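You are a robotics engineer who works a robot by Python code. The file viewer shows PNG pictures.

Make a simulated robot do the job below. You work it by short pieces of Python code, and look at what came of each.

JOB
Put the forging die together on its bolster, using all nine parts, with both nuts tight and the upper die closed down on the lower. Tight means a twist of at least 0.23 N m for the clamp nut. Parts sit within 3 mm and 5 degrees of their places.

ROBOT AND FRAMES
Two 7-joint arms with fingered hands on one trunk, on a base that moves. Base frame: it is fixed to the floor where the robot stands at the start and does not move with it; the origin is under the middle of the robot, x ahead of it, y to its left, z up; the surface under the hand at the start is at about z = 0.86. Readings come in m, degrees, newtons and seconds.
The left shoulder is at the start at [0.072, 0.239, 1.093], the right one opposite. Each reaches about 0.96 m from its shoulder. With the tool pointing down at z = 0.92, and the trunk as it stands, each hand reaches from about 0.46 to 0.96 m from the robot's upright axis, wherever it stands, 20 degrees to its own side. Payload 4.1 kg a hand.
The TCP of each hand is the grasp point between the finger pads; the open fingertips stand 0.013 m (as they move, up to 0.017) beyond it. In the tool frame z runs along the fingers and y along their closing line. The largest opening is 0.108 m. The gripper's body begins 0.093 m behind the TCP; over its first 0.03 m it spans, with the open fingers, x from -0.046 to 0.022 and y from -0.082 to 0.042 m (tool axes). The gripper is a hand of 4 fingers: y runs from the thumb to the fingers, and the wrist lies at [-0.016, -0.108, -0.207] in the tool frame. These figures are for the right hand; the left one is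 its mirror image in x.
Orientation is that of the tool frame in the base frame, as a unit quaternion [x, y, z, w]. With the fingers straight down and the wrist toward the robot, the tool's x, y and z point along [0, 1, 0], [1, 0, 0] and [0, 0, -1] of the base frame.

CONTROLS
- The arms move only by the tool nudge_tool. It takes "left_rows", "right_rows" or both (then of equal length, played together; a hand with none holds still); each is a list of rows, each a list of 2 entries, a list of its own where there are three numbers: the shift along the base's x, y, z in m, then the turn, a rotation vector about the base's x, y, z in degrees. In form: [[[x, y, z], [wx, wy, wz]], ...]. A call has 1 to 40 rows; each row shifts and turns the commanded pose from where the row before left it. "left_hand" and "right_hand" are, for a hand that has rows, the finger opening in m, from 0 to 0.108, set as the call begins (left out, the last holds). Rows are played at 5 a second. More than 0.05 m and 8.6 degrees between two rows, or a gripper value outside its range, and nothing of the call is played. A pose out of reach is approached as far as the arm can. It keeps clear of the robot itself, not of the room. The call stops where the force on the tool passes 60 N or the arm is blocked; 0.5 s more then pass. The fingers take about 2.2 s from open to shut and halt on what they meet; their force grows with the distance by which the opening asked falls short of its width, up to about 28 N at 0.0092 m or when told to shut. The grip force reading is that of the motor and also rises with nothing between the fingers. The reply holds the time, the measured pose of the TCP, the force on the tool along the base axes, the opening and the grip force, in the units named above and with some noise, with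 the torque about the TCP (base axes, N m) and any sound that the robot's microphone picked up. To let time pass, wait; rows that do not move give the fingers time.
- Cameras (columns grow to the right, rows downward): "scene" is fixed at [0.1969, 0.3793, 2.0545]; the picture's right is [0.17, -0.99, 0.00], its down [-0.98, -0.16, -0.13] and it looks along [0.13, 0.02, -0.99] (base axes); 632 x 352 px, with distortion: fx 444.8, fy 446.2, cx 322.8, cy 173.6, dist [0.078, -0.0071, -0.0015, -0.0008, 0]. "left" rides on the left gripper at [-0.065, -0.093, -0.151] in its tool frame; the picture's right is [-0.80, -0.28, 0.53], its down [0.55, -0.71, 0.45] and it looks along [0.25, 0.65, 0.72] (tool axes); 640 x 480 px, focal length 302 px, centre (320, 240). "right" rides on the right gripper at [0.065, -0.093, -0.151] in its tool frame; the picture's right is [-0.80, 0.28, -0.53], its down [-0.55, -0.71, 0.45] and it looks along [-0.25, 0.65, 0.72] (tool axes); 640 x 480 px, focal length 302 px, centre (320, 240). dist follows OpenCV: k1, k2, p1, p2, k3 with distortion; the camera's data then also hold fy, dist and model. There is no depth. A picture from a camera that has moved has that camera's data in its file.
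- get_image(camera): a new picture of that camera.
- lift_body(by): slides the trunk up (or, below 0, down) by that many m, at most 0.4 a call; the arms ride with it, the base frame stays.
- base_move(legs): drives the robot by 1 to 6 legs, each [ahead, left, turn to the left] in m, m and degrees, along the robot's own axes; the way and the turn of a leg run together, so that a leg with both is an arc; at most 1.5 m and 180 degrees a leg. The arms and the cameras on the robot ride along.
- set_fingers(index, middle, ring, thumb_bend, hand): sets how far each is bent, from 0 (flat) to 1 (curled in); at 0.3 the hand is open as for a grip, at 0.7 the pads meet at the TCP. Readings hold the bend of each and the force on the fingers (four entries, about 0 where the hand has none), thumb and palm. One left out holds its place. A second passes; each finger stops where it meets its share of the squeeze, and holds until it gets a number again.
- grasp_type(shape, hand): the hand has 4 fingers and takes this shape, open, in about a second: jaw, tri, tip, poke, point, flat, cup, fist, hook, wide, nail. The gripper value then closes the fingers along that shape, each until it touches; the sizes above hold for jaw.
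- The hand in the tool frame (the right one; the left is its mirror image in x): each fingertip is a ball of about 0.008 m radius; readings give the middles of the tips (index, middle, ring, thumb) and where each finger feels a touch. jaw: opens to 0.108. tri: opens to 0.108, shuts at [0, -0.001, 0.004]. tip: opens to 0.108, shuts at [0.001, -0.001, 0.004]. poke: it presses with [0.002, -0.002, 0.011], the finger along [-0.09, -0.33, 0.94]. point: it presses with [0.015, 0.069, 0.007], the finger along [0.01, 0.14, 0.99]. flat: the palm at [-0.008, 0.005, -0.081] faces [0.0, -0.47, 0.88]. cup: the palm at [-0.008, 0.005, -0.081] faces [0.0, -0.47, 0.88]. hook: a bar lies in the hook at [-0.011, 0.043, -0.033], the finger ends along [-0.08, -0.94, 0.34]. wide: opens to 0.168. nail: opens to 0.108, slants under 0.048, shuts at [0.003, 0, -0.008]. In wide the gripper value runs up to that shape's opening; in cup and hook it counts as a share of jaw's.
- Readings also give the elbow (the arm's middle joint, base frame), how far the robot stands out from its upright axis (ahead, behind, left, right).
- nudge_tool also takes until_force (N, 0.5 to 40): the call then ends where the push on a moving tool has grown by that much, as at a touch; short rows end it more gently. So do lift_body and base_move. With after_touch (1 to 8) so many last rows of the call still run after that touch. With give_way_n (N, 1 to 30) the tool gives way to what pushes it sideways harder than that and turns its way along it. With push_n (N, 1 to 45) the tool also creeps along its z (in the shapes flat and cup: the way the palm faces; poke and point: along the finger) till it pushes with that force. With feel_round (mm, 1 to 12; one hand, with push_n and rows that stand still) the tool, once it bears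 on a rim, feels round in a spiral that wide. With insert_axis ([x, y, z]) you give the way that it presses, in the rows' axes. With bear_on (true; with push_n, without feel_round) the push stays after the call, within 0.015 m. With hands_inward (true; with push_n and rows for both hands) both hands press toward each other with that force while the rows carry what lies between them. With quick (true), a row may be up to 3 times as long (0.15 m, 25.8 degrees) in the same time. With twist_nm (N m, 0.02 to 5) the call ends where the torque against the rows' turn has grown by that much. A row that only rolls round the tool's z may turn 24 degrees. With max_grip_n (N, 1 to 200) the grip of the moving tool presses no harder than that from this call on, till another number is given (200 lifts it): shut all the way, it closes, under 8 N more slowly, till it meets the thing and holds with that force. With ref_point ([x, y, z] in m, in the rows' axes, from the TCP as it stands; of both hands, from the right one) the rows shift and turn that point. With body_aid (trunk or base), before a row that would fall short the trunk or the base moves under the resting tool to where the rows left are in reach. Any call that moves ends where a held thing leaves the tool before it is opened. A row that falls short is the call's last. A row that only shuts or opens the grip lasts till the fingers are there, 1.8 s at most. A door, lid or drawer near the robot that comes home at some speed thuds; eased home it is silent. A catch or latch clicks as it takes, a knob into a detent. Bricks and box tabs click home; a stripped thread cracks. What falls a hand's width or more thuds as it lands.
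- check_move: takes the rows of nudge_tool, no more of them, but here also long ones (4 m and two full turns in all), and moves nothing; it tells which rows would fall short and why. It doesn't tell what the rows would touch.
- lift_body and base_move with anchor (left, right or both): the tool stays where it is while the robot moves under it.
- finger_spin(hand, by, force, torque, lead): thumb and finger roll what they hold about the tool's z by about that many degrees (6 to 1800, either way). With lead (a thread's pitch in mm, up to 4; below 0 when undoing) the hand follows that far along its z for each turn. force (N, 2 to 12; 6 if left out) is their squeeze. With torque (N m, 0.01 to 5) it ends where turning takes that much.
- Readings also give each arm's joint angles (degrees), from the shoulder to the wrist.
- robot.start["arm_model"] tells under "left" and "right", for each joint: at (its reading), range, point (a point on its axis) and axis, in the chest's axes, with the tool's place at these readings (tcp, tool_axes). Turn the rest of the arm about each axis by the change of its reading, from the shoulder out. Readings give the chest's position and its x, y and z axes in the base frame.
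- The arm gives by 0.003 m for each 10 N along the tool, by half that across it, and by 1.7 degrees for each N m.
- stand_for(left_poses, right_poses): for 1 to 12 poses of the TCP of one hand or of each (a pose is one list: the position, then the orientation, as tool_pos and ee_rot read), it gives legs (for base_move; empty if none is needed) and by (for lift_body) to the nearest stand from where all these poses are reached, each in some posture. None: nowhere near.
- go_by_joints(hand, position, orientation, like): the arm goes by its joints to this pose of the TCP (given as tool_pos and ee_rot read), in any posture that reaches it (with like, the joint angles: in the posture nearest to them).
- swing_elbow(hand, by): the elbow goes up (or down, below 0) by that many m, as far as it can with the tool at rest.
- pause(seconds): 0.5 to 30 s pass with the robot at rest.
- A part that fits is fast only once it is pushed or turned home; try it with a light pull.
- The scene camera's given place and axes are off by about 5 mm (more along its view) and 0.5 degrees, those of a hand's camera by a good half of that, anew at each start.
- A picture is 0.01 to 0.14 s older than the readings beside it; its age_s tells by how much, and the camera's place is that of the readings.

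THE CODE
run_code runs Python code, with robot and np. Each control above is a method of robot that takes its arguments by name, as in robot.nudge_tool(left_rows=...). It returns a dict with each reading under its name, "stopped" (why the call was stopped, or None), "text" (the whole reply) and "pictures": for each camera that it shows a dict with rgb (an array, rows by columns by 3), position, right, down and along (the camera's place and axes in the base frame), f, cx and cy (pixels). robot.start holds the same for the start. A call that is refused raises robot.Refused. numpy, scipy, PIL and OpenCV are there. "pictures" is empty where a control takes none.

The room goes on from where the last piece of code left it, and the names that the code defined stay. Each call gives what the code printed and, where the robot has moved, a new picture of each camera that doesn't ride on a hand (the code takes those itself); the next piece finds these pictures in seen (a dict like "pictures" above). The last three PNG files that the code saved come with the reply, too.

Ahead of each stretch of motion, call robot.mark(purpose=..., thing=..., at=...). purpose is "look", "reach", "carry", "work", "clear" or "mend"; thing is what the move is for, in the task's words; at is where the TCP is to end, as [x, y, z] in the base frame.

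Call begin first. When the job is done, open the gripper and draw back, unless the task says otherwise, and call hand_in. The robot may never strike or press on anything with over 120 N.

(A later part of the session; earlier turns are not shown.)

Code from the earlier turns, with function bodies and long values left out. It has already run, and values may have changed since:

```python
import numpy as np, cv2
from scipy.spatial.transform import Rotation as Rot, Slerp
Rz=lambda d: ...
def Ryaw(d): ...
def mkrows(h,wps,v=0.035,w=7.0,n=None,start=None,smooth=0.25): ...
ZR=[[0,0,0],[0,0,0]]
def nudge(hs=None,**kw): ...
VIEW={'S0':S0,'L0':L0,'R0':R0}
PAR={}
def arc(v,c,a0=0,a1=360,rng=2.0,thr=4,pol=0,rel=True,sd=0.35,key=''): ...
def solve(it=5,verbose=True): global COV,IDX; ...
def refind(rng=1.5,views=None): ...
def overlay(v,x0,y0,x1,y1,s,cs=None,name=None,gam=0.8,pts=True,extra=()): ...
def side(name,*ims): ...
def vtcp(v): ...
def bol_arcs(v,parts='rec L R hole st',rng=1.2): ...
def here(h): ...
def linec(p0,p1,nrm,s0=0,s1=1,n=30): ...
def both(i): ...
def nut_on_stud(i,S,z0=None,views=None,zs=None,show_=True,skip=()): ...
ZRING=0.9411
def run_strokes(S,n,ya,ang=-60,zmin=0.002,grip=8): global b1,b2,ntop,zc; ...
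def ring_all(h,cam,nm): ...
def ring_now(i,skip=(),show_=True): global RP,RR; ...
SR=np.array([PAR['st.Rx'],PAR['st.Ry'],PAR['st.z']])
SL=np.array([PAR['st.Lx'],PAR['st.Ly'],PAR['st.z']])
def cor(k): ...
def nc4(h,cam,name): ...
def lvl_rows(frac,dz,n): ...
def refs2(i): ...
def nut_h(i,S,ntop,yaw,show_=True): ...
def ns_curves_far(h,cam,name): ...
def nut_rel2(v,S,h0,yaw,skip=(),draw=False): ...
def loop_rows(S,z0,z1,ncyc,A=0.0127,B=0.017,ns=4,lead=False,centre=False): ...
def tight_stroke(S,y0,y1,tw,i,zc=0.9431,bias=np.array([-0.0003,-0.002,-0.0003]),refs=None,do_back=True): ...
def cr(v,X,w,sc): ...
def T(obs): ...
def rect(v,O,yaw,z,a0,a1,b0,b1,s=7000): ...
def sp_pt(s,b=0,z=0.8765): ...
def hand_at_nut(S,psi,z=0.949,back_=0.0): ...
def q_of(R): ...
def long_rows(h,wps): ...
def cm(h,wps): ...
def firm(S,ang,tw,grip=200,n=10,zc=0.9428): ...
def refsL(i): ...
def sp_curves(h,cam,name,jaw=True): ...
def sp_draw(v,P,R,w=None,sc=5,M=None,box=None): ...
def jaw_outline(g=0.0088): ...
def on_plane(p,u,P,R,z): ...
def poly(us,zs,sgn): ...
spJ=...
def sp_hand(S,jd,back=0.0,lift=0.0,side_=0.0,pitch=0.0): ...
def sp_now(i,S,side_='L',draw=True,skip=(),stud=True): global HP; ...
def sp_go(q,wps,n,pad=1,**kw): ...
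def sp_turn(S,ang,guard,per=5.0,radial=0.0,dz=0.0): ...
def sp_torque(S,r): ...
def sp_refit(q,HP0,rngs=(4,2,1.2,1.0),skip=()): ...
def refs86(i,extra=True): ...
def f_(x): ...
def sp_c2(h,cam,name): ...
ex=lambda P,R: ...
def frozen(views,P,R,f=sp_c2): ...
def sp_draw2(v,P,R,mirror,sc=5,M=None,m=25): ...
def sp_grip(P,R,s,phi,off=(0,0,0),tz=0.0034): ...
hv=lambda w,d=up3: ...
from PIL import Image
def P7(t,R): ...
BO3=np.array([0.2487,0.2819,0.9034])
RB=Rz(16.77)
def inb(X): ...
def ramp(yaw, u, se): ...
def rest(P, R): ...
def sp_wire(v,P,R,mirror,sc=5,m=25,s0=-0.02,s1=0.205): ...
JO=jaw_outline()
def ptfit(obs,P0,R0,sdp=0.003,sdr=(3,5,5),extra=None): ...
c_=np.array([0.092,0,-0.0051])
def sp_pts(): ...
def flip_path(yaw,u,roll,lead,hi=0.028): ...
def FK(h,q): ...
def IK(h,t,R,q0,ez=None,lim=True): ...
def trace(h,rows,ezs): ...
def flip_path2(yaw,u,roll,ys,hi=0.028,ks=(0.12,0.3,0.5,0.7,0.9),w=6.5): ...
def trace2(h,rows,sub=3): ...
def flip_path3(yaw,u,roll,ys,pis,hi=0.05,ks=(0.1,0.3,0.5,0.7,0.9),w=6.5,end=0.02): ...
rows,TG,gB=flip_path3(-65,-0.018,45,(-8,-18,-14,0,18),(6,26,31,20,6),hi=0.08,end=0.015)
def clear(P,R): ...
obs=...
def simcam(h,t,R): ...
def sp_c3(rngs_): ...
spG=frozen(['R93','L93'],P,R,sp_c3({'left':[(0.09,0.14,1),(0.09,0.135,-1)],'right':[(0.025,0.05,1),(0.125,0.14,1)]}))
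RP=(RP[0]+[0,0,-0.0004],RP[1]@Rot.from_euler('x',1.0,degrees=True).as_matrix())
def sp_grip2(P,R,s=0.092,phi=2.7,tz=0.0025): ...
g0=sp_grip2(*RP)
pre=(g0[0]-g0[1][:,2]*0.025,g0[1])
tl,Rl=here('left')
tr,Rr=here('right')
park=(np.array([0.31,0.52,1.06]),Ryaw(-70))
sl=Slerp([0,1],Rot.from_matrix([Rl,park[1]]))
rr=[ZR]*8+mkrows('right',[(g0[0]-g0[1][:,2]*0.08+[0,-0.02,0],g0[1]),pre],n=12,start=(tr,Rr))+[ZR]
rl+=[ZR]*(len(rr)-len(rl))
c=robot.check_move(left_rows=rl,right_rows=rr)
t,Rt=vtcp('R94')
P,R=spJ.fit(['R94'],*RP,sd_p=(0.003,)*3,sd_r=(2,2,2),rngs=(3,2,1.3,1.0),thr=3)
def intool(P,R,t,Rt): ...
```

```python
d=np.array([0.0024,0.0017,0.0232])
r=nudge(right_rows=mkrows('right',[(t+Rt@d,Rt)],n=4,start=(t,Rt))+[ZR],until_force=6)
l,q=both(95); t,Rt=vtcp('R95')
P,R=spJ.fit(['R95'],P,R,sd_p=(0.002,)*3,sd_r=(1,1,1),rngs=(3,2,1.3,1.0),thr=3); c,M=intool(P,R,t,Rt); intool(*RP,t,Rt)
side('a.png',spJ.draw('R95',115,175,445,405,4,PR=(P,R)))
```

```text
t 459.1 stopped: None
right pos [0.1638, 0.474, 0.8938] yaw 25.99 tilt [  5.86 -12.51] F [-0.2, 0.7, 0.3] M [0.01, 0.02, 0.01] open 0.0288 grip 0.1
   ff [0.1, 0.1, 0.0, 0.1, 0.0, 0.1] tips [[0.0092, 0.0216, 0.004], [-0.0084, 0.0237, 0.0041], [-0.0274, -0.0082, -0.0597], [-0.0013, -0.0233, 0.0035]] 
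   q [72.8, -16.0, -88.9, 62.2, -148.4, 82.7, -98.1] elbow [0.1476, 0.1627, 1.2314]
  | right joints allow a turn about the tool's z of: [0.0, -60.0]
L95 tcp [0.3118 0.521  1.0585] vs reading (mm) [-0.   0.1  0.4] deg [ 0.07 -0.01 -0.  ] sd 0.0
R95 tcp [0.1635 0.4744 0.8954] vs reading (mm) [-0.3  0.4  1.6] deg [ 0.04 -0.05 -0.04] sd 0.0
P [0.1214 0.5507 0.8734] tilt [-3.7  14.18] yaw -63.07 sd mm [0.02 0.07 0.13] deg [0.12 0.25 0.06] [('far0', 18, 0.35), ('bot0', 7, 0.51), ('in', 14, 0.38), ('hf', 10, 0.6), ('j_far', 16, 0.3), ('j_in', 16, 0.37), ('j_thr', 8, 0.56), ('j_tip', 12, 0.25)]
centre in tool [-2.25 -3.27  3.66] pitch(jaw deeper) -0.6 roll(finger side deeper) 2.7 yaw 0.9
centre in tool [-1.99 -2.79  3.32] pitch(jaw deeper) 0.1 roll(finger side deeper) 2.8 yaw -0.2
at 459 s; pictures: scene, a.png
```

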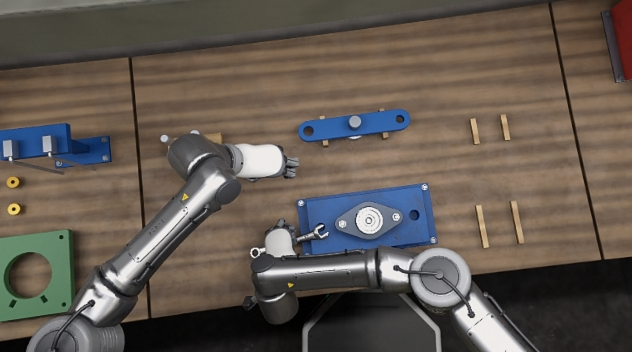

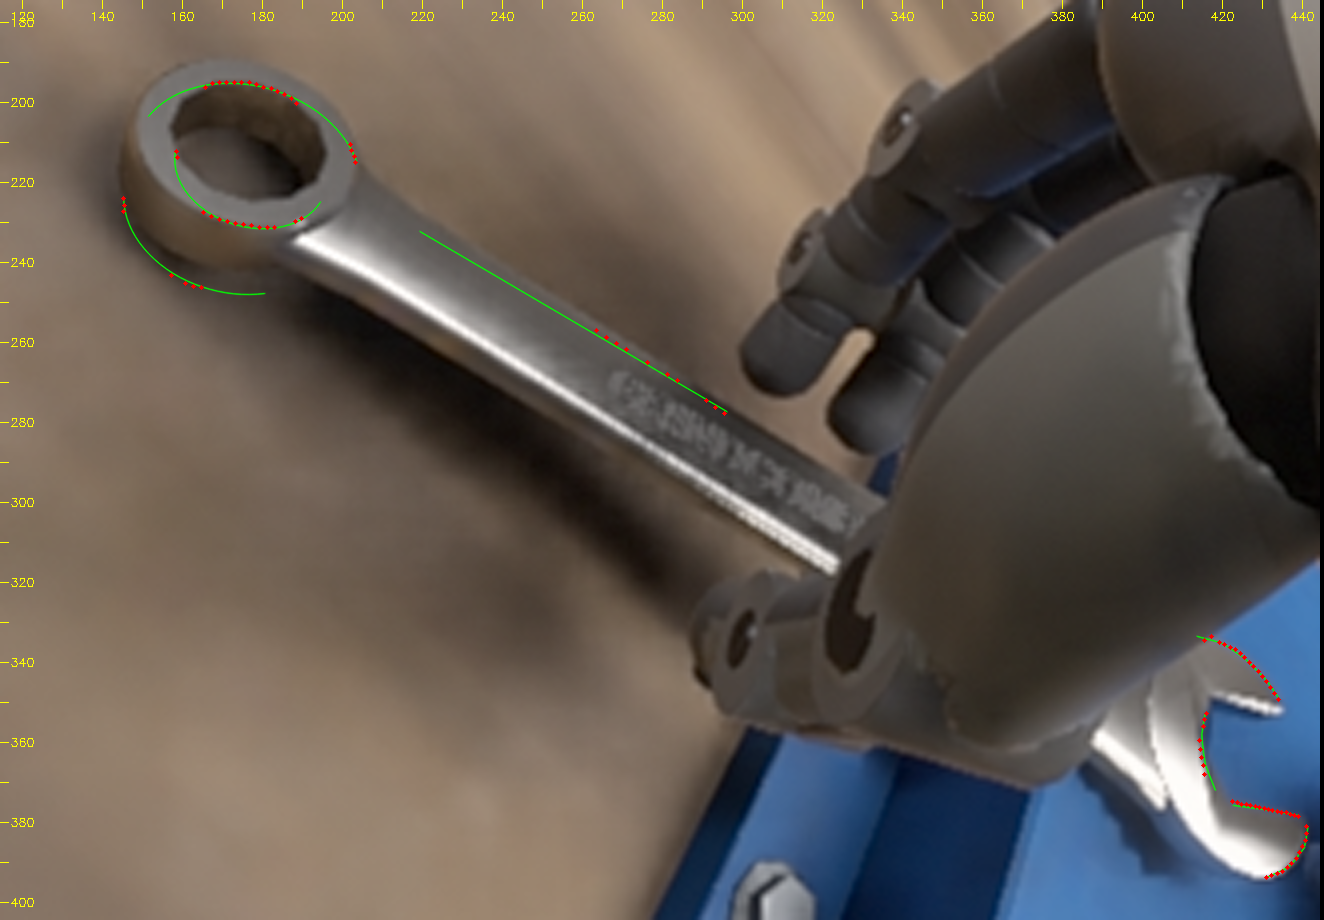

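```python
P,R=spJ.fit(['R95'],*RP,sd_p=(0.003,)*3,sd_r=(1.5,1.5,1.5),rngs=(2.5,2,1.3,1.0),thr=3); c,M=intool(P,R,t,Rt); print((P-RP[0])*1e3,rest(P,R))
side('a.png',spJ.draw('R95',115,175,445,405,4,PR=(P,R)))
```

```text
P [0.1224 0.5539 0.874 ] tilt [-2.87 14.69] yaw -64.09 sd mm [0.2  0.1  0.38] deg [0.14 0.26 0.08] [('far0', 37, 0.43), ('bot0', 19, 0.29), ('in', 28, 0.32), ('hf', 28, 0.36), ('j_far', 15, 0.24), ('j_in', 16, 0.2), ('j_thr', 7, 0.42), ('j_tip', 12, 0.24)]
centre in tool [-0.02 -2.66  2.23] pitch(jaw deeper) -0.7 roll(finger side deeper) 3.7 yaw -0.1
[-0.7775  1.7502 -0.7108] [-0.6359  3.0366  2.4902]
at 459 s; pictures: a.png
```

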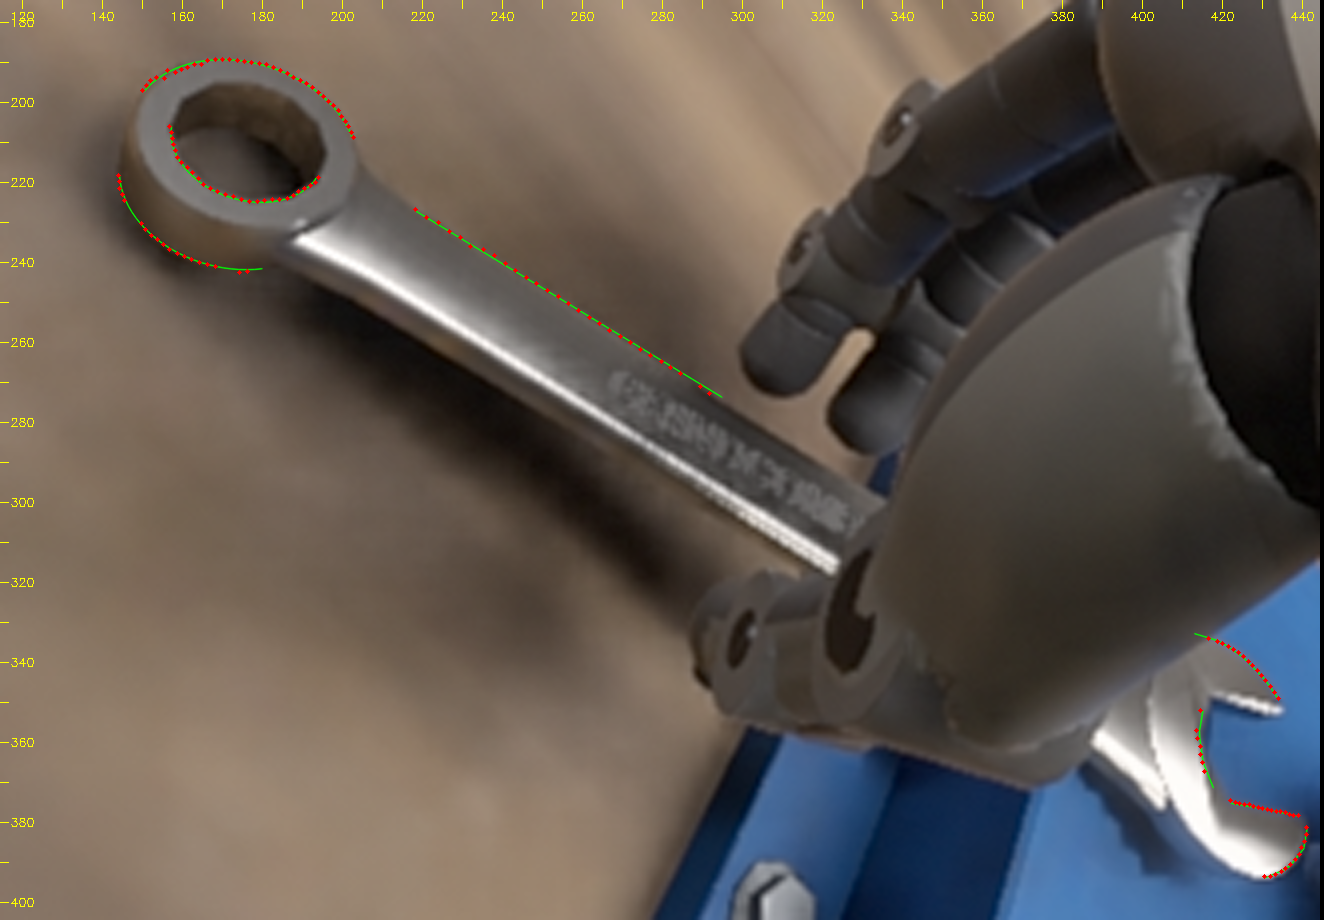

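```python
HP=(Rt.T@(P-t),Rt.T@R); HP95=HP
bol_arcs('L95','',1.5); arc('L95','st.L',0,360,2.5,pol=-1); arc('L95','st.R',0,360,2.5,pol=-1); solve(2,verbose=False); refind(1.2,['L95']); solve(1,verbose=4)
print(SR,[PAR[k] for k in PAR if k.startswith('st.')])
Pn,Rn=nut_on_stud(0,SR,views=['R93','L95','R88'],zs=np.arange(-0.005,0.0,0.0005))
```

```text
R93/st.R:0.20(10) L93/st.L:0.30(29) L95/st.L:0.49(15) L95/st.R:0.23(14)
[0.2678 0.2185 0.9533] [np.float64(0.23005012233655603), np.float64(0.34433601646357925), np.float64(0.9537597205331001), np.float64(0.0040499524443855265), np.float64(0.2681512449628999), np.float64(0.21818014166337105)]
coarse 114.0 -3.5 3
P [0.268  0.2182 0.9495] tilt [-5.74  2.68] yaw 2.07 sd mm [0.07 0.05 0.08] deg [0.58 0.53 0.81] [('e0', 9, 0.16), ('e1', 9, 0.44), ('e2', 9, 0.17), ('e3', 9, 0.17), ('e4', 9, 0.52), ('e5', 9, 0.24), ('e0', 9, 0.19), ('e1', 9, 0.42), ('e2', 9, 0.1), ('e3', 9, 0.16), ('e4', 9, 0.43), ('e5', 9, 0.22), ('e0', 9, 0.15), ('e1', 9, 0.49), ('e2', 9, 0.18), ('e3', 9, 0.15), ('e4', 9, 0.5), ('e5', 9, 0.11)]
nut top - stud top (mm) [ 0.21 -0.32 -3.87] yaw mod 60: 2.1
at 459 s; pictures: none, as the robot has not moved
```

```python
SR=np.array([0.2680,0.2183,0.9533]); JD2=33.5
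n1=sp_hand(SR,JD2,0.024,0.0008)
sl=Slerp([0,1],Rot.from_matrix([Rt,n1[1]]))
def carry_wps(t,Rt,n1):
    sl=Slerp([0,1],Rot.from_matrix([Rt,n1[1]]))
    return [(t+[-0.003,0,0.035],sl(0.02).as_matrix()),(np.array([0.15,0.42,0.985]),sl(0.25).as_matrix()),(np.array([0.145,0.23,0.99]),sl(0.85).as_matrix()),(n1[0]+[0,0,0.025],n1[1]),n1]
rows=mkrows('right',carry_wps(t,Rt,n1),v=0.022,w=6.5,start=(t,Rt))+[ZR]
def clear2(P,R):
    X=P+sp_pts()@R.T; B=(X-BO3)@RB; rr=np.hypot(B[:,0],B[:,1]); top=np.where((np.abs(B[:,1])<0.149)&(np.abs(B[:,0])<0.07),0.9034,0.861)
    top=np.where((np.abs(B[:,1])<0.09)&(np.abs(B[:,0])<0.055),0.9411,top); top=np.where(rr<0.04,0.956,top)
    for S in (SL,SR): top=np.where(np.linalg.norm(X[:,:2]-S[:2],axis=1)<0.0105,0.954,top)
    return int((X[:,2]-top).min()*1e3)
def clears(rows,t,Rt,H):
    p_,R_=t.copy(),Rt.copy(); o=[]
    for d,w in rows:
        p_=p_+d; R_=Rot.from_rotvec(w,degrees=True).as_matrix()@R_; o.append(clear2(p_+R_@H[0],R_@H[1]))
    return o
print(len(rows),clears(rows,t,Rt,HP)); c=robot.check_move(right_rows=rows); print(c['text'])
if 'fall short' not in c['text']:
    r=nudge(right_rows=[ZR]*4,right_hand=0.0,max_grip_n=11)
    l,q=both(96); t,Rt=vtcp('R96')
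    P,R=spJ.fit(['R96'],t+Rt@(HP[0]+[0,0.0005,0]),Rt@HP[1],sd_p=(0.002,)*3,sd_r=(1.5,1.5,1.5),rngs=(2.5,2,1.3,1.0),thr=3); c,M=intool(P,R,t,Rt)
    side('a.png',spJ.draw('R96',115,175,455,405,4,PR=(P,R)))
```

```text
23 [2, 10, 24, 41, 27, 37, 40, 41, 37, 36, 33, 32, 31, 31, 30, 29, 23, 18, 22, 11, 3, 0, 0]
every row is in reach
right fingertips at the last pose, as now bent (base frame): [[0.143, 0.195, 0.946], [0.16, 0.201, 0.946], [0.189, 0.174, 1.007], [0.166, 0.155, 0.944]]
t 461.2 stopped: None
right pos [0.164, 0.4741, 0.8933] yaw 25.99 tilt [  5.86 -12.51] F [0.8, -0.4, 0.3] M [-0.01, -0.01, 0.0] open 0.006 grip 11.3
   ff [2.4, 0.0, 0.0, 0.1, 0.1, 0.1] tips [[0.0098, 0.0081, 0.0025], [-0.0102, 0.0063, 0.0019], [-0.0268, -0.0066, -0.0704], [0.0026, -0.0033, -0.0003]] 
   q [72.8, -16.1, -88.9, 62.1, -148.4, 82.7, -98.1] elbow [0.1465, 0.1633, 1.233]
  | right_touch: [[0.0084, 0.0044, -0.0021], -, -, -]
  | right joints allow a turn about the tool's z of: [0.0, -60.0]
L96 tcp [0.3119 0.5211 1.0583] vs reading (mm) [-0.1  0.1  0.4] deg [0.07 0.01 0.01] sd 0.0
R96 tcp [0.1655 0.4732 0.8951] vs reading (mm) [ 1.5 -0.9  1.8] deg [ 0.02 -0.13 -0.01] sd 0.0
P [0.1227 0.5551 0.8739] tilt [-0.97 15.76] yaw -63.53 sd mm [0.4  0.29 0.72] deg [0.4  0.88 0.29] [('far0', 16, 0.41), ('bot0', 1, 0.03), ('hf', 7, 0.51), ('j_in', 3, 0.53), ('j_thr', 7, 0.48), ('j_tip', 7, 0.38)]
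centre in tool [ 1.65 -1.86  1.26] pitch(jaw deeper) -0.8 roll(finger side deeper) 5.9 yaw 0.5
at 461 s; pictures: scene, a.png
```

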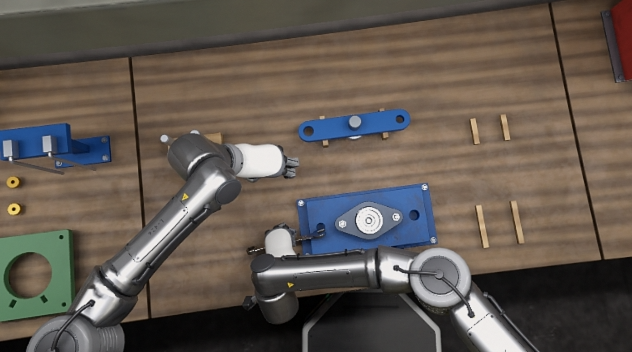

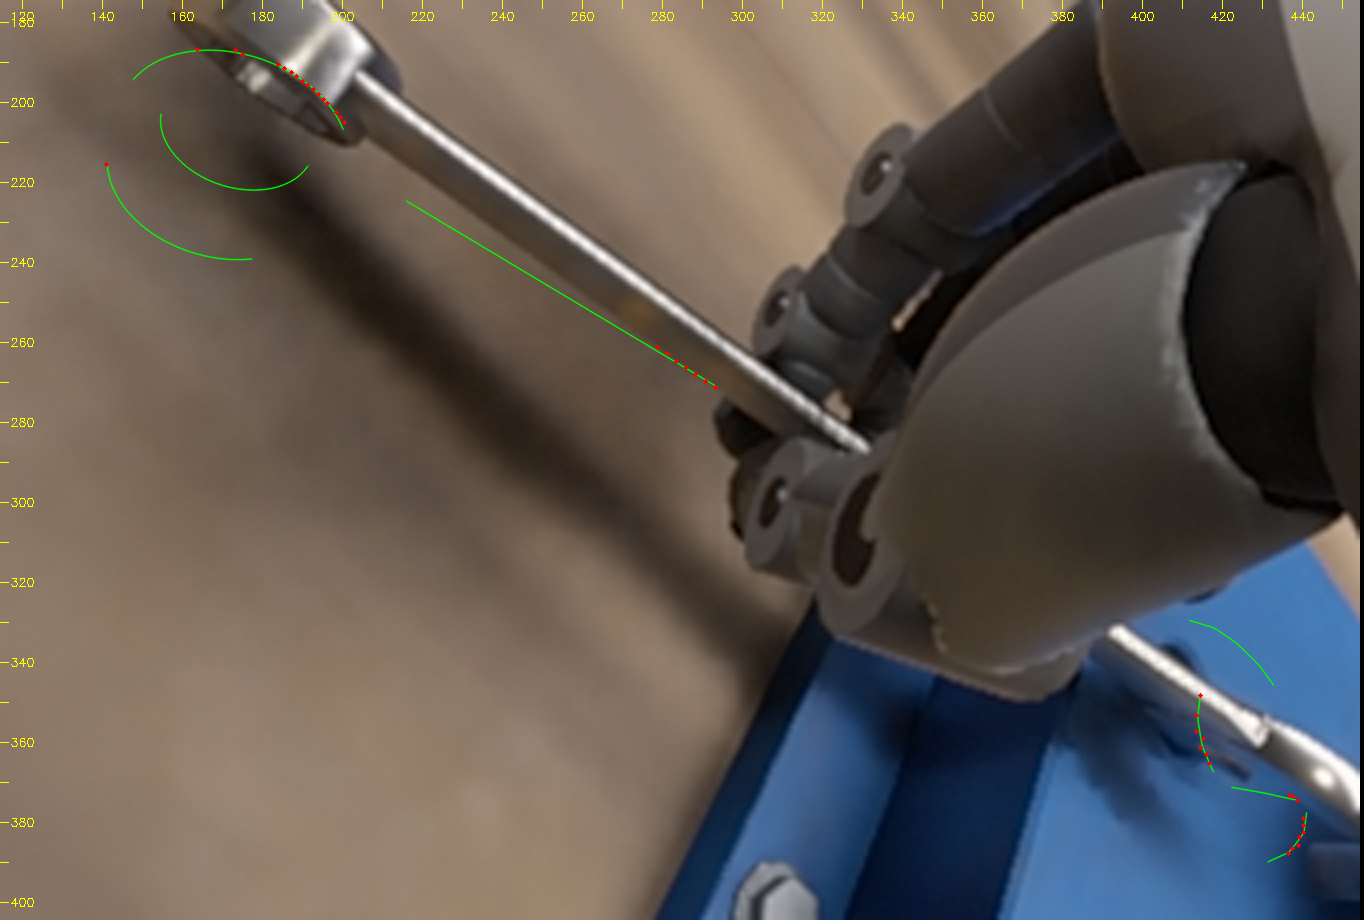

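```python
Image.fromarray(q['rgb'].astype(np.uint8)).resize((1280,960),Image.LANCZOS).save('a.png')
side('b.png',overlay('L96',440,150,640,380,5,[],gam=0.7,pts=False))
for i in range(74,97):
    v=VIEW.get(f'R{i}')
    if v is None: continue
    rd=v['reading']; tch=[x for x in rd['text'].split('\n') if x.startswith('right_touch')]
    print(i,rd['t'],rd['right_shape'],rd['right_opening'],rd['right_grasp_force'],rd['right_finger forces'],(np.array(rd['right_fingertips'])[[0,1,3]]*1e3).round(1).tolist(),tch)
```

```text
74 407.5 tri 0.037 0.1 [0.0, 0.0, 0.0, 0.0, 0.1, 0.0] [[9.9, 24.9, 4.3], [-8.8, 25.5, 3.7], [-1.7, -26.1, 3.5]] []
75 410.1 tri 0.0144 11.9 [4.8, 5.5, 0.1, 0.0, 10.2, 0.0] [[9.5, 12.0, 4.7], [-9.3, 12.4, 3.9], [-0.3, -16.4, 3.1]] ['right_touch: [[0.009, 0.0075, 0.0042], [-0.0096, 0.007, 0.0038], -, [-0.0007, -0.0101, 0.0036]]']
76 415.7 tri 0.0145 12.0 [4.5, 5.2, 0.0, 0.0, 9.8, 0.1] [[9.5, 12.0, 4.7], [-10.0, 12.0, 3.4], [0.5, -17.3, 3.4]] ['right_touch: [[0.0091, 0.0069, 0.004], [-0.0103, 0.0074, 0.0038], -, [0.0002, -0.0102, 0.003]]']
77 417.0 tri 0.0126 12.0 [4.4, 5.1, 0.0, 0.0, 9.6, 0.1] [[9.5, 12.0, 4.7], [-10.0, 10.5, 2.6], [0.0, -14.1, 2.7]] ['right_touch: [[0.0085, 0.0083, 0.004], [-0.0092, 0.007, 0.0028], -, [0.0, -0.0102, 0.0034]]']
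78 418.8 tri 0.0138 11.9 [4.2, 5.3, 0.0, 0.1, 10.2, 0.0] [[9.5, 12.0, 4.7], [-8.6, 10.3, 2.9], [-0.1, -13.6, 2.5]] ['right_touch: [[0.0093, 0.0085, 0.0038], [-0.0093, 0.0067, 0.0034], -, [0.0003, -0.0098, 0.0031]]']
79 420.1 tri 0.0138 12.2 [4.3, 4.9, 0.0, 0.0, 10.6, 0.0] [[9.5, 12.0, 4.7], [-8.6, 10.3, 2.9], [-0.2, -15.6, 1.9]] ['right_touch: [[0.0093, 0.0079, 0.0032], [-0.0095, 0.0074, 0.0027], -, [0.0006, -0.0104, 0.003]]']
80 421.5 tri 0.0134 12.3 [3.9, 5.8, 0.0, 0.0, 10.0, 0.1] [[9.7, 12.1, 2.8], [-9.7, 11.0, 4.1], [-0.2, -15.6, 1.9]] ['right_touch: [[0.0101, 0.0074, 0.0019], [-0.0093, 0.0072, 0.0048], -, [0.0001, -0.0097, 0.0022]]']
81 424.4 tri 0.0116 12.1 [3.8, 6.0, 0.0, 0.1, 10.3, 0.1] [[10.6, 11.3, 3.4], [-9.7, 11.0, 4.1], [0.2, -14.5, 3.2]] ['right_touch: [[0.01, 0.0064, 0.0039], [-0.0092, 0.007, 0.0045], -, [0.0002, -0.0104, 0.0033]]']
82 426.1 tri 0.0123 11.8 [3.5, 6.3, 0.0, 0.1, 9.5, 0.1] [[10.6, 11.3, 3.4], [-9.1, 11.5, 4.3], [-0.1, -14.6, 2.2]] ['right_touch: [[0.0105, 0.0071, 0.0044], [-0.0091, 0.0075, 0.0045], -, [-0.0006, -0.0103, 0.0033]]']
83 428.6 tri 0.0112 11.9 [2.4, 4.6, 0.0, 0.0, 10.9, 0.1] [[10.3, 11.5, 3.7], [-9.8, 10.7, 2.8], [-0.1, -16.2, 3.2]] ['right_touch: [[0.0107, 0.0063, 0.0038], [-0.0098, 0.0055, 0.0037], -, [0.0004, -0.0114, 0.0032]]']
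84 430.5 tri 0.0125 12.0 [3.7, 6.3, 0.0, 0.1, 10.0, 0.0] [[10.2, 12.0, 3.5], [-8.6, 12.1, 4.7], [0.2, -14.0, 1.7]] ['right_touch: [[0.0102, 0.0079, 0.0044], [-0.0097, 0.0079, 0.0044], -, [-0.0004, -0.0097, 0.0027]]']
85 431.9 tri 0.0004 0.1 [0.0, 0.0, 0.0, 0.0, 0.0, 0.0] [[9.9, 7.7, 4.0], [-10.3, 6.1, 3.8], [0.8, -9.8, 3.1]] []
86 431.9 tri 0.0004 0.1 [0.0, 0.0, 0.0, 0.0, 0.0, 0.0] [[9.9, 7.7, 4.0], [-10.3, 6.1, 3.8], [0.8, -9.8, 3.1]] []
87 431.9 tri 0.0004 0.1 [0.0, 0.0, 0.0, 0.0, 0.0, 0.0] [[9.9, 7.7, 4.0], [-10.3, 6.1, 3.8], [0.8, -9.8, 3.1]] []
88 437.4 tri 0.0369 0.0 [0.1, 0.0, 0.1, 0.1, 0.1, 0.1] [[9.5, 24.6, 4.2], [-9.3, 25.7, 4.4], [-2.4, -26.2, 3.4]] []
89 439.4 tri 0.0369 0.1 [0.1, 0.1, 0.1, 0.0, 0.0, 0.0] [[9.5, 24.6, 4.2], [-9.3, 25.7, 4.4], [-2.4, -26.2, 3.4]] []
90 441.3 tri 0.0369 0.0 [0.1, 0.0, 0.0, 0.0, 0.0, 0.0] [[9.5, 24.6, 4.2], [-9.3, 25.7, 4.4], [-2.4, -26.2, 3.4]] []
91 442.8 tri 0.0369 0.0 [0.0, 0.0, 0.1, 0.0, 0.0, 0.1] [[9.5, 24.6, 4.2], [-9.3, 25.7, 4.4], [-2.4, -26.2, 3.4]] []
92 448.8 tri 0.0369 0.0 [0.0, 0.0, 0.1, 0.0, 0.0, 0.1] [[9.5, 24.6, 4.2], [-9.3, 25.7, 4.4], [-2.4, -26.2, 3.4]] []
93 452.9 tri 0.0369 0.1 [0.0, 0.0, 0.0, 0.1, 0.0, 0.0] [[9.5, 24.6, 4.2], [-9.3, 25.7, 4.4], [-2.4, -26.2, 3.4]] []
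94 457.4 tri 0.0288 0.1 [0.1, 0.0, 0.0, 0.0, 0.1, 0.1] [[9.2, 21.6, 4.0], [-8.4, 23.7, 4.1], [-1.3, -23.3, 3.5]] []
95 459.1 tri 0.0288 0.1 [0.1, 0.1, 0.0, 0.1, 0.0, 0.1] [[9.2, 21.6, 4.0], [-8.4, 23.7, 4.1], [-1.3, -23.3, 3.5]] []
96 461.2 tri 0.006 11.3 [2.4, 0.0, 0.0, 0.1, 0.1, 0.1] [[9.8, 8.1, 2.5], [-10.2, 6.3, 1.9], [2.6, -3.3, -0.3]] ['right_touch: [[0.0084, 0.0044, -0.0021], -, -, -]']
at 461 s; pictures: a.png, b.png
```

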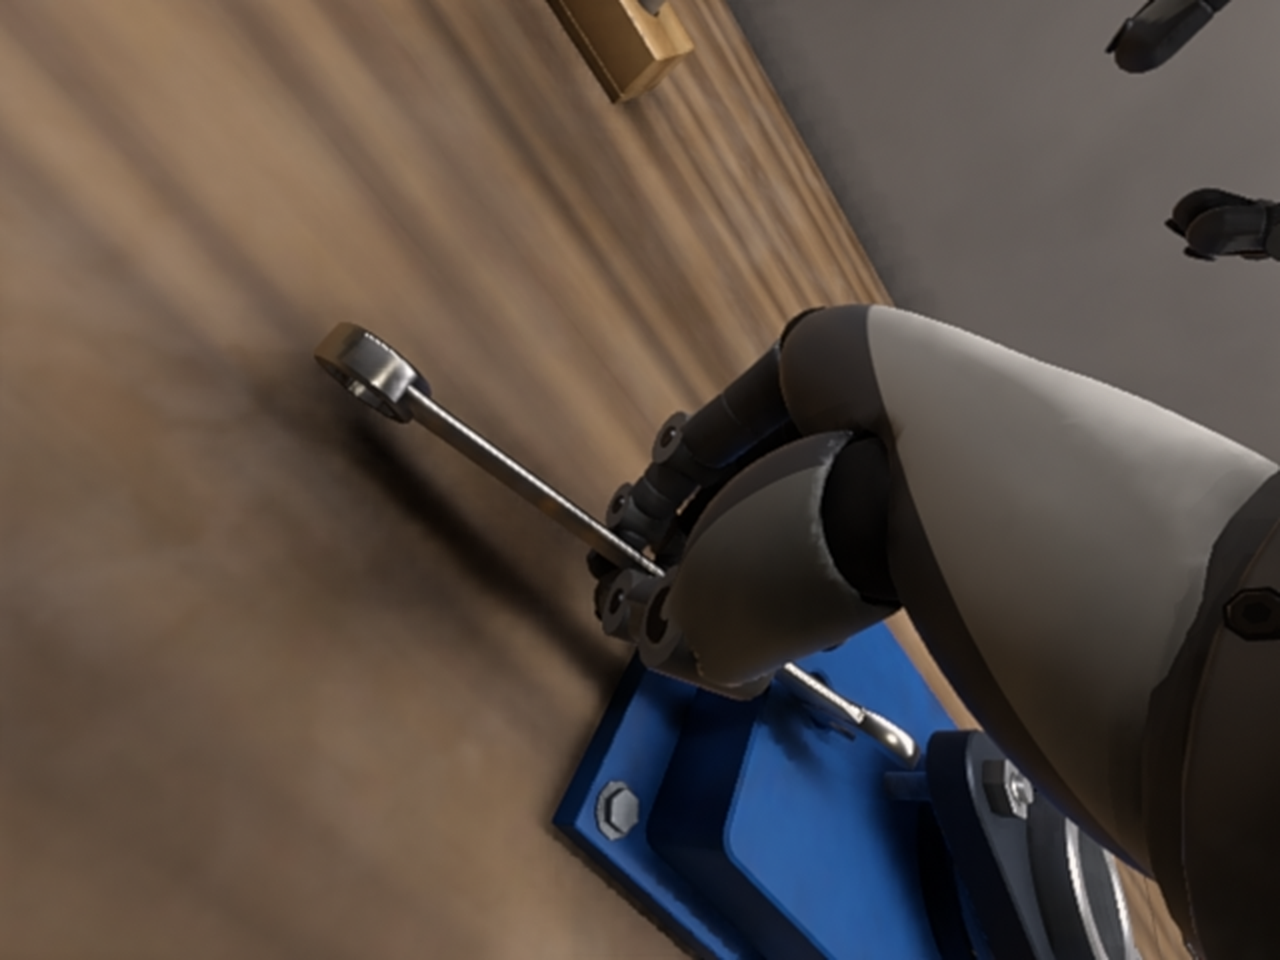

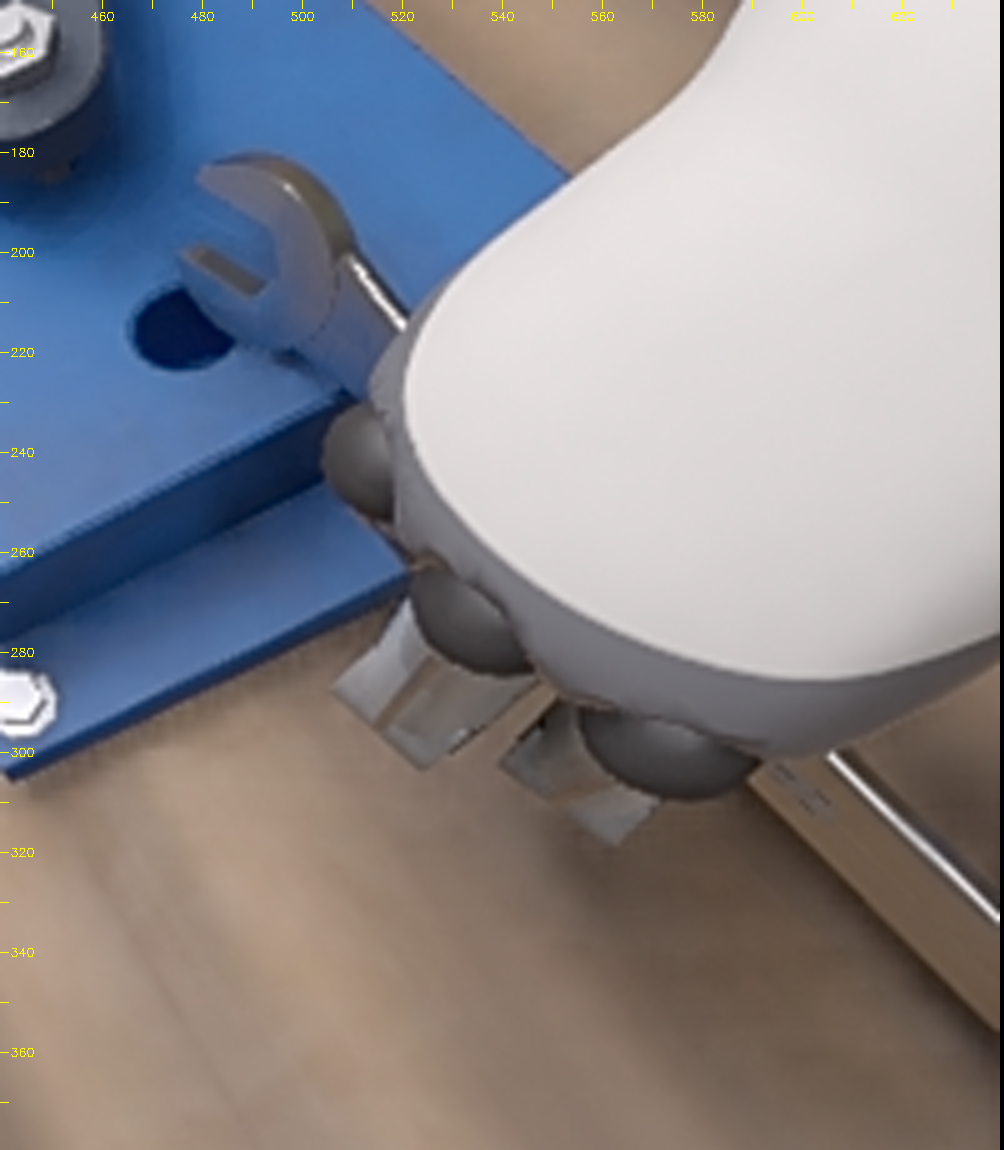

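```python
for k,v in VIEW.items():
    if 'reading' not in v or k[0]!='L': continue
    rd=v['reading']
    if rd.get('left_shape')!='nail': continue
    tch=[x[12:] for x in rd['text'].split('\n') if x.startswith('left_touch')]
    if int(k[1:])<74: print(k,rd['t'],rd['left_opening'],rd['left_grasp_force'],np.array(rd['left_finger forces'])[[0,4]],(np.array(rd['left_fingertips'])[[0,3]]*1e3).round(1).tolist(),tch,np.round(rd['left_tool_pos'],3).tolist())
```

```text
L26 105.0 0.0263 0.0 [0. 0.] [[-1.9, 21.2, -7.0], [0.9, -22.1, -8.6]] [] [0.138, 0.756, 0.885]
L27 107.7 0.0269 0.1 [1.5 0. ] [[-2.5, 20.9, -8.0], [0.9, -22.1, -8.6]] ['[[-0.0049, 0.0178, 0.0004], -, -, -]'] [0.139, 0.755, 0.861]
L28 109.6 0.0142 4.7 [5.4 5.1] [[-1.6, 14.3, -7.6], [-1.1, -13.9, -8.7]] ['[[-0.0029, 0.01, -0.0063], -, -, [-0.002, -0.0072, -0.0069]]'] [0.14, 0.753, 0.86]
L29 115.6 0.0127 4.8 [3.2 3.5] [[-2.9, 14.3, -7.7], [-1.3, -13.0, -8.6]] ['[[-0.0006, 0.0084, -0.0025], -, -, [0.0027, -0.0078, -0.0019]]'] [0.229, 0.348, 0.965]
L30 117.1 0.0109 5.0 [3.7 4. ] [[-2.9, 14.3, -7.7], [-1.3, -13.0, -8.6]] ['[[0.0007, 0.0087, -0.0017], -, -, [0.0031, -0.0083, -0.0007]]'] [0.23, 0.344, 0.962]
L31 119.1 0.0076 5.1 [4.1 0. ] [[-3.4, 11.7, -8.4], [-1.6, -7.9, -9.6]] ['[[0.0014, 0.008, -0.0007], -, -, -]'] [0.231, 0.345, 0.955]
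L32 122.7 0.0291 0.1 [0.  0.1] [[-1.4, 21.7, -6.0], [-0.2, -22.9, -9.0]] [] [0.228, 0.345, 0.954]
L33 155.5 0.008 4.9 [4.1 0. ] [[-2.5, 18.3, -7.0], [-3.6, -1.7, -9.9]] ['[[-0.0046, 0.0163, 0.0006], -, -, -]'] [0.232, 0.353, 0.954]
L34 162.2 0.0271 0.0 [0.  0.1] [[-1.0, 21.6, -7.1], [0.2, -21.8, -9.5]] [] [0.227, 0.345, 0.957]
L38 208.4 0.0269 0.1 [0.1 0.1] [[-0.8, 20.9, -8.1], [-0.4, -22.0, -8.6]] [] [0.229, 0.345, 0.945]
L39 235.9 0.0263 0.1 [0. 0.] [[-1.6, 20.4, -6.2], [0.2, -21.1, -9.4]] [] [0.23, 0.348, 0.942]
L40 238.7 0.0222 8.1 [25.8  3.1] [[0.9, 26.9, -6.0], [-2.7, -10.7, -9.8]] ['[[-0.0041, 0.0261, 0.003], -, -, [-0.006, -0.0044, -0.007]]'] [0.236, 0.357, 0.942]
L41 246.0 0.0273 0.0 [0. 0.] [[-1.3, 20.6, -8.1], [-0.1, -21.8, -8.1]] [] [0.228, 0.343, 0.949]
L42 262.3 0.0266 0.0 [1.5 0. ] [[-1.4, 21.2, -8.0], [0.1, -22.4, -9.3]] ['[[-0.0051, 0.0189, 0.0015], -, -, -]'] [0.227, 0.345, 0.943]
L43 274.1 0.0136 8.7 [5.9 5.8] [[-3.2, 14.6, -8.8], [-0.8, -14.3, -8.2]] ['[[-0.003, 0.0083, -0.0061], -, -, [0.0012, -0.0082, -0.0038]]'] [0.23, 0.346, 0.944]
L44 279.2 0.0276 0.1 [0. 0.] [[-1.6, 21.1, -7.0], [-0.1, -22.0, -8.2]] [] [-0.014, 0.686, 0.884]
L45 280.5 0.0276 0.1 [0.1 0. ] [[-1.6, 21.1, -7.0], [-0.1, -22.0, -8.2]] [] [-0.016, 0.688, 0.863]
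L46 281.5 0.0276 0.1 [0. 0.] [[-1.6, 21.1, -7.0], [-0.1, -22.0, -8.2]] [] [-0.012, 0.687, 0.862]
L47 290.0 0.0104 5.5 [3.4 3.7] [[-3.0, 13.7, -7.9], [-0.8, -12.9, -8.3]] ['[[0.0004, 0.0088, -0.003], -, -, [0.0026, -0.008, -0.0005]]'] [0.266, 0.22, 0.965]
L48 291.7 0.0105 4.9 [3.6 3.8] [[-3.1, 13.6, -8.1], [-0.9, -14.3, -8.1]] ['[[0.0022, 0.0089, -0.0016], -, -, [0.003, -0.0083, -0.0015]]'] [0.265, 0.218, 0.956]
L49 292.7 0.0092 4.9 [3.9 5.7] [[-2.3, 12.8, -7.7], [-1.5, -13.6, -7.8]] ['[[0.0018, 0.0087, -0.0006], -, -, [0.0042, -0.0086, 0.0]]'] [0.267, 0.219, 0.954]
L50 295.1 0.0278 0.0 [0.1 0. ] [[-0.8, 21.0, -8.0], [0.5, -21.5, -9.1]] [] [0.267, 0.22, 0.945]
L51 297.0 0.0127 7.3 [7.2 7.3] [[-1.9, 13.3, -8.0], [-1.4, -13.9, -8.9]] ['[[-0.0031, 0.0087, -0.0079], -, -, [0.0006, -0.0091, -0.0097]]'] [0.27, 0.22, 0.946]
L52 306.0 0.013 7.9 [6.9 6.4] [[-2.2, 13.2, -7.3], [-1.0, -14.8, -8.5]] ['[[-0.0025, 0.0085, -0.0075], -, -, [0.0005, -0.0084, -0.0079]]'] [0.268, 0.219, 0.948]
L53 308.6 0.0261 0.0 [0.1 0. ] [[-1.4, 21.5, -7.0], [-0.5, -21.4, -9.3]] [] [0.267, 0.219, 0.946]
L54 314.4 0.0251 0.0 [0.1 0.1] [[-1.4, 21.4, -6.6], [-0.5, -21.4, -9.3]] [] [0.27, 0.218, 0.944]
L55 318.1 0.0257 0.0 [0.1 0. ] [[-0.3, 20.2, -7.5], [-0.5, -21.4, -9.3]] [] [0.266, 0.22, 0.945]
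L56 326.0 0.026 0.0 [0. 0.] [[-1.6, 21.1, -7.4], [0.6, -20.5, -8.6]] [] [0.264, 0.235, 0.947]
L57 333.7 0.0258 0.0 [0.1 0.1] [[-1.8, 21.2, -7.2], [0.6, -20.5, -8.6]] [] [0.263, 0.237, 0.946]
L58 341.3 0.0249 0.2 [0. 0.] [[-1.8, 21.2, -7.2], [0.6, -20.5, -8.6]] [] [0.263, 0.236, 0.945]
L59 346.6 0.025 0.0 [0. 0.] [[-1.6, 20.7, -7.6], [0.6, -20.5, -8.6]] [] [0.263, 0.237, 0.945]
L60 348.0 0.0268 0.1 [1.3 0.1] [[-1.6, 20.7, -7.6], [-0.2, -20.5, -9.1]] ['[[-0.0052, 0.0178, 0.0013], -, -, -]'] [0.266, 0.22, 0.941]
L61 355.0 0.0108 17.9 [16.5 14.9] [[-3.4, 13.3, -7.6], [-1.1, -13.1, -9.1]] ['[[-0.002, 0.0104, -0.0009], -, -, [-0.0052, -0.0092, -0.0013]]'] [0.268, 0.222, 0.943]
L62 357.6 0.0248 0.1 [2.7 0. ] [[-1.4, 20.0, -6.7], [0.4, -20.9, -8.8]] ['[[-0.0052, 0.0182, 0.0017], -, -, -]'] [0.267, 0.217, 0.944]
L63 361.1 0.0112 27.3 [23.  25.4] [[-3.3, 12.8, -8.5], [-1.3, -14.5, -8.8]] ['[[-0.0012, 0.009, -0.0051], -, -, [0.0021, -0.009, -0.0033]]'] [0.268, 0.22, 0.944]
L64 363.0 0.0104 28.4 [24.  23.7] [[-3.3, 12.8, -8.5], [-0.2, -14.0, -8.2]] ['[[-0.0038, 0.0093, -0.0041], -, -, [0.002, -0.0085, -0.0018]]'] [0.269, 0.22, 0.943]
L65 369.6 0.0044 27.9 [25.1 25.9] [[-2.0, 12.0, -6.3], [-0.7, -13.3, -7.2]] ['[[0.0025, 0.0093, -0.0006], -, -, [0.0044, -0.0077, -0.0002]]'] [0.268, 0.219, 0.945]
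L66 371.6 0.0224 0.1 [0.1 0.1] [[-1.6, 19.4, -8.5], [0.1, -20.5, -9.5]] [] [0.267, 0.219, 0.941]
L67 381.6 0.0046 28.0 [32.2 25.2] [[-3.5, 9.9, -9.1], [-1.3, -12.0, -7.6]] ['[[0.0, 0.0071, -0.0025], -, -, [0.0023, -0.0092, 0.0002]]'] [0.268, 0.215, 0.946]
L68 385.3 0.0237 0.0 [0. 0.] [[-1.5, 19.5, -6.4], [0.3, -19.7, -8.8]] [] [0.267, 0.221, 0.944]
L69 389.4 0.0028 27.6 [28.8 25.7] [[-4.1, 6.1, -9.2], [-1.0, -11.3, -8.2]] ['[[-0.0006, 0.0029, -0.0028], -, -, [0.001, -0.0085, 0.0006]]'] [0.266, 0.212, 0.944]
L70 394.0 0.0261 0.0 [0. 0.] [[-1.8, 21.2, -8.1], [0.0, -21.1, -9.6]] [] [0.229, 0.345, 0.947]
L71 397.5 0.0061 22.0 [19.8 21.1] [[-3.0, 13.3, -6.7], [-1.6, -11.9, -7.8]] ['[[-0.0005, 0.0104, 0.0003], -, -, [0.0037, -0.0068, 0.0004]]'] [0.228, 0.345, 0.945]
L72 402.7 0.0392 0.2 [0.1 0.1] [[-1.1, 28.1, -7.3], [1.3, -28.0, -8.6]] [] [0.137, 0.665, 1.1]
L73 405.4 0.0392 0.1 [0. 0.] [[-1.1, 28.1, -7.3], [1.3, -28.0, -8.6]] [] [0.136, 0.665, 1.099]
at 461 s; pictures: none, as the robot has not moved
```

```python
t,Rt=vtcp('R96')
Rh=np.c_[[-1,0,0],[0,1,0],[0,0,-1.]]@Rot.from_euler('x',-66,degrees=True).as_matrix()
R0=Rt@Rh; P0=t+Rt@np.array([0.0,-0.001,-0.009])-R0@c_
obs=[('R96',np.array([0,0,-0.010]),(180,193)),('L96',JO[0],(475.5,201)),('L96',JO[5],(479,185))]
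P,R=ptfit(obs,P0,R0,sdp=0.004,sdr=(5,5,5)); intool(P,R,t,Rt); print('roll',np.degrees(np.arctan2(R[2,1],R[2,2])),clear(P,R))
side('a.png',sp_wire('R96',P,R,False,3),sp_wire('L96',P,R,False,4,s0=0.13))
def face_pose(jd,flip,s=0.092,back=0.0,hand_axis=-1):
    # spanner level on nut 2, thumb on top
    ax=jd+(15 if flip else -15); a=np.array([np.cos(np.radians(ax)),np.sin(np.radians(ax)),0]); Jw=np.array([SR[0],SR[1],ZRING+0.005])-Rz(jd)@[back,0,0]
    x=hand_axis*a; y=np.array([0,0,-1.]); z=np.cross(x,y); return Jw-a*(0.1862-s)+[0,0,-0.005],np.c_[x,y,z]
for h in ('right','left'):
  for flip,jd,ha in ((True,33,-1),(True,93,-1),(False,93,-1),(False,33,1),(True,33,1),(True,-147,-1),(True,153,1)):
    L=[face_pose(jd,flip,back=0.02,hand_axis=ha),face_pose(jd-30,flip,hand_axis=ha)]
    s_=robot.stand_for(**{h+'_poses':[P7(*x) for x in L]}); print(h,flip,jd,ha,'tcp',L[0][0].round(3),'z',L[0][1][:,2].round(2),s_['text'].replace('\n',' ') if s_ else None)
```

```text
[ 0.1  0.1  0.3 -0.5 -0.2  0.6  0.   0.8  0.5  0.6  0.7  0.1]
centre in tool [  2.17   0.42 -11.53] pitch(jaw deeper) 1.9 roll(finger side deeper) 51.1 yaw -2.9
roll -62.626986217325396 (10, 0)
right True 33 -1 tcp [0.188 0.137 0.941] z [ 0.74 -0.67  0.  ] legs: [] by: -0.1
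right True 93 -1 tcp [0.298 0.109 0.941] z [0.95 0.31 0.  ] legs: [] by: 0.0
right False 93 -1 tcp [0.249 0.106 0.941] z [ 0.98 -0.21  0.  ] legs: [] by: 0.0
right False 33 1 tcp [0.162 0.178 0.941] z [-0.31  0.95  0.  ] legs: [] by: 0.0
right True 33 1 tcp [0.188 0.137 0.941] z [-0.74  0.67  0.  ] legs: [] by: 0.0
right True -147 -1 tcp [0.348 0.299 0.941] z [-0.74  0.67  0.  ] legs: [[0.075, 0.0, 0.0]] by: -0.2
right True 153 1 tcp [0.378 0.19  0.941] z [-0.21 -0.98 -0.  ] legs: [[0.15, 0.15, 0.0]] by: -0.1
left True 33 -1 tcp [0.188 0.137 0.941] z [ 0.74 -0.67  0.  ] legs: [[0.075, 0.0, 0.0]] by: 0.0
left True 93 -1 tcp [0.298 0.109 0.941] z [0.95 0.31 0.  ] legs: [] by: 0.0
left False 93 -1 tcp [0.249 0.106 0.941] z [ 0.98 -0.21  0.  ] legs: [] by: 0.0
left False 33 1 tcp [0.162 0.178 0.941] z [-0.31  0.95  0.  ] legs: [[0.0, -0.075, 0.0]] by: -0.4
left True 33 1 tcp [0.188 0.137 0.941] z [-0.74  0.67  0.  ] legs: [[0.0, 0.0, -30.0]] by: -0.1
left True -147 -1 tcp [0.348 0.299 0.941] z [-0.74  0.67  0.  ] legs: [[0.225, -0.075, 0.0]] by: -0.1
left True 153 1 tcp [0.378 0.19  0.941] z [-0.21 -0.98 -0.  ] legs: [[0.15, 0.0, 0.0]] by: -0.1
at 461 s; pictures: scene, a.png
```

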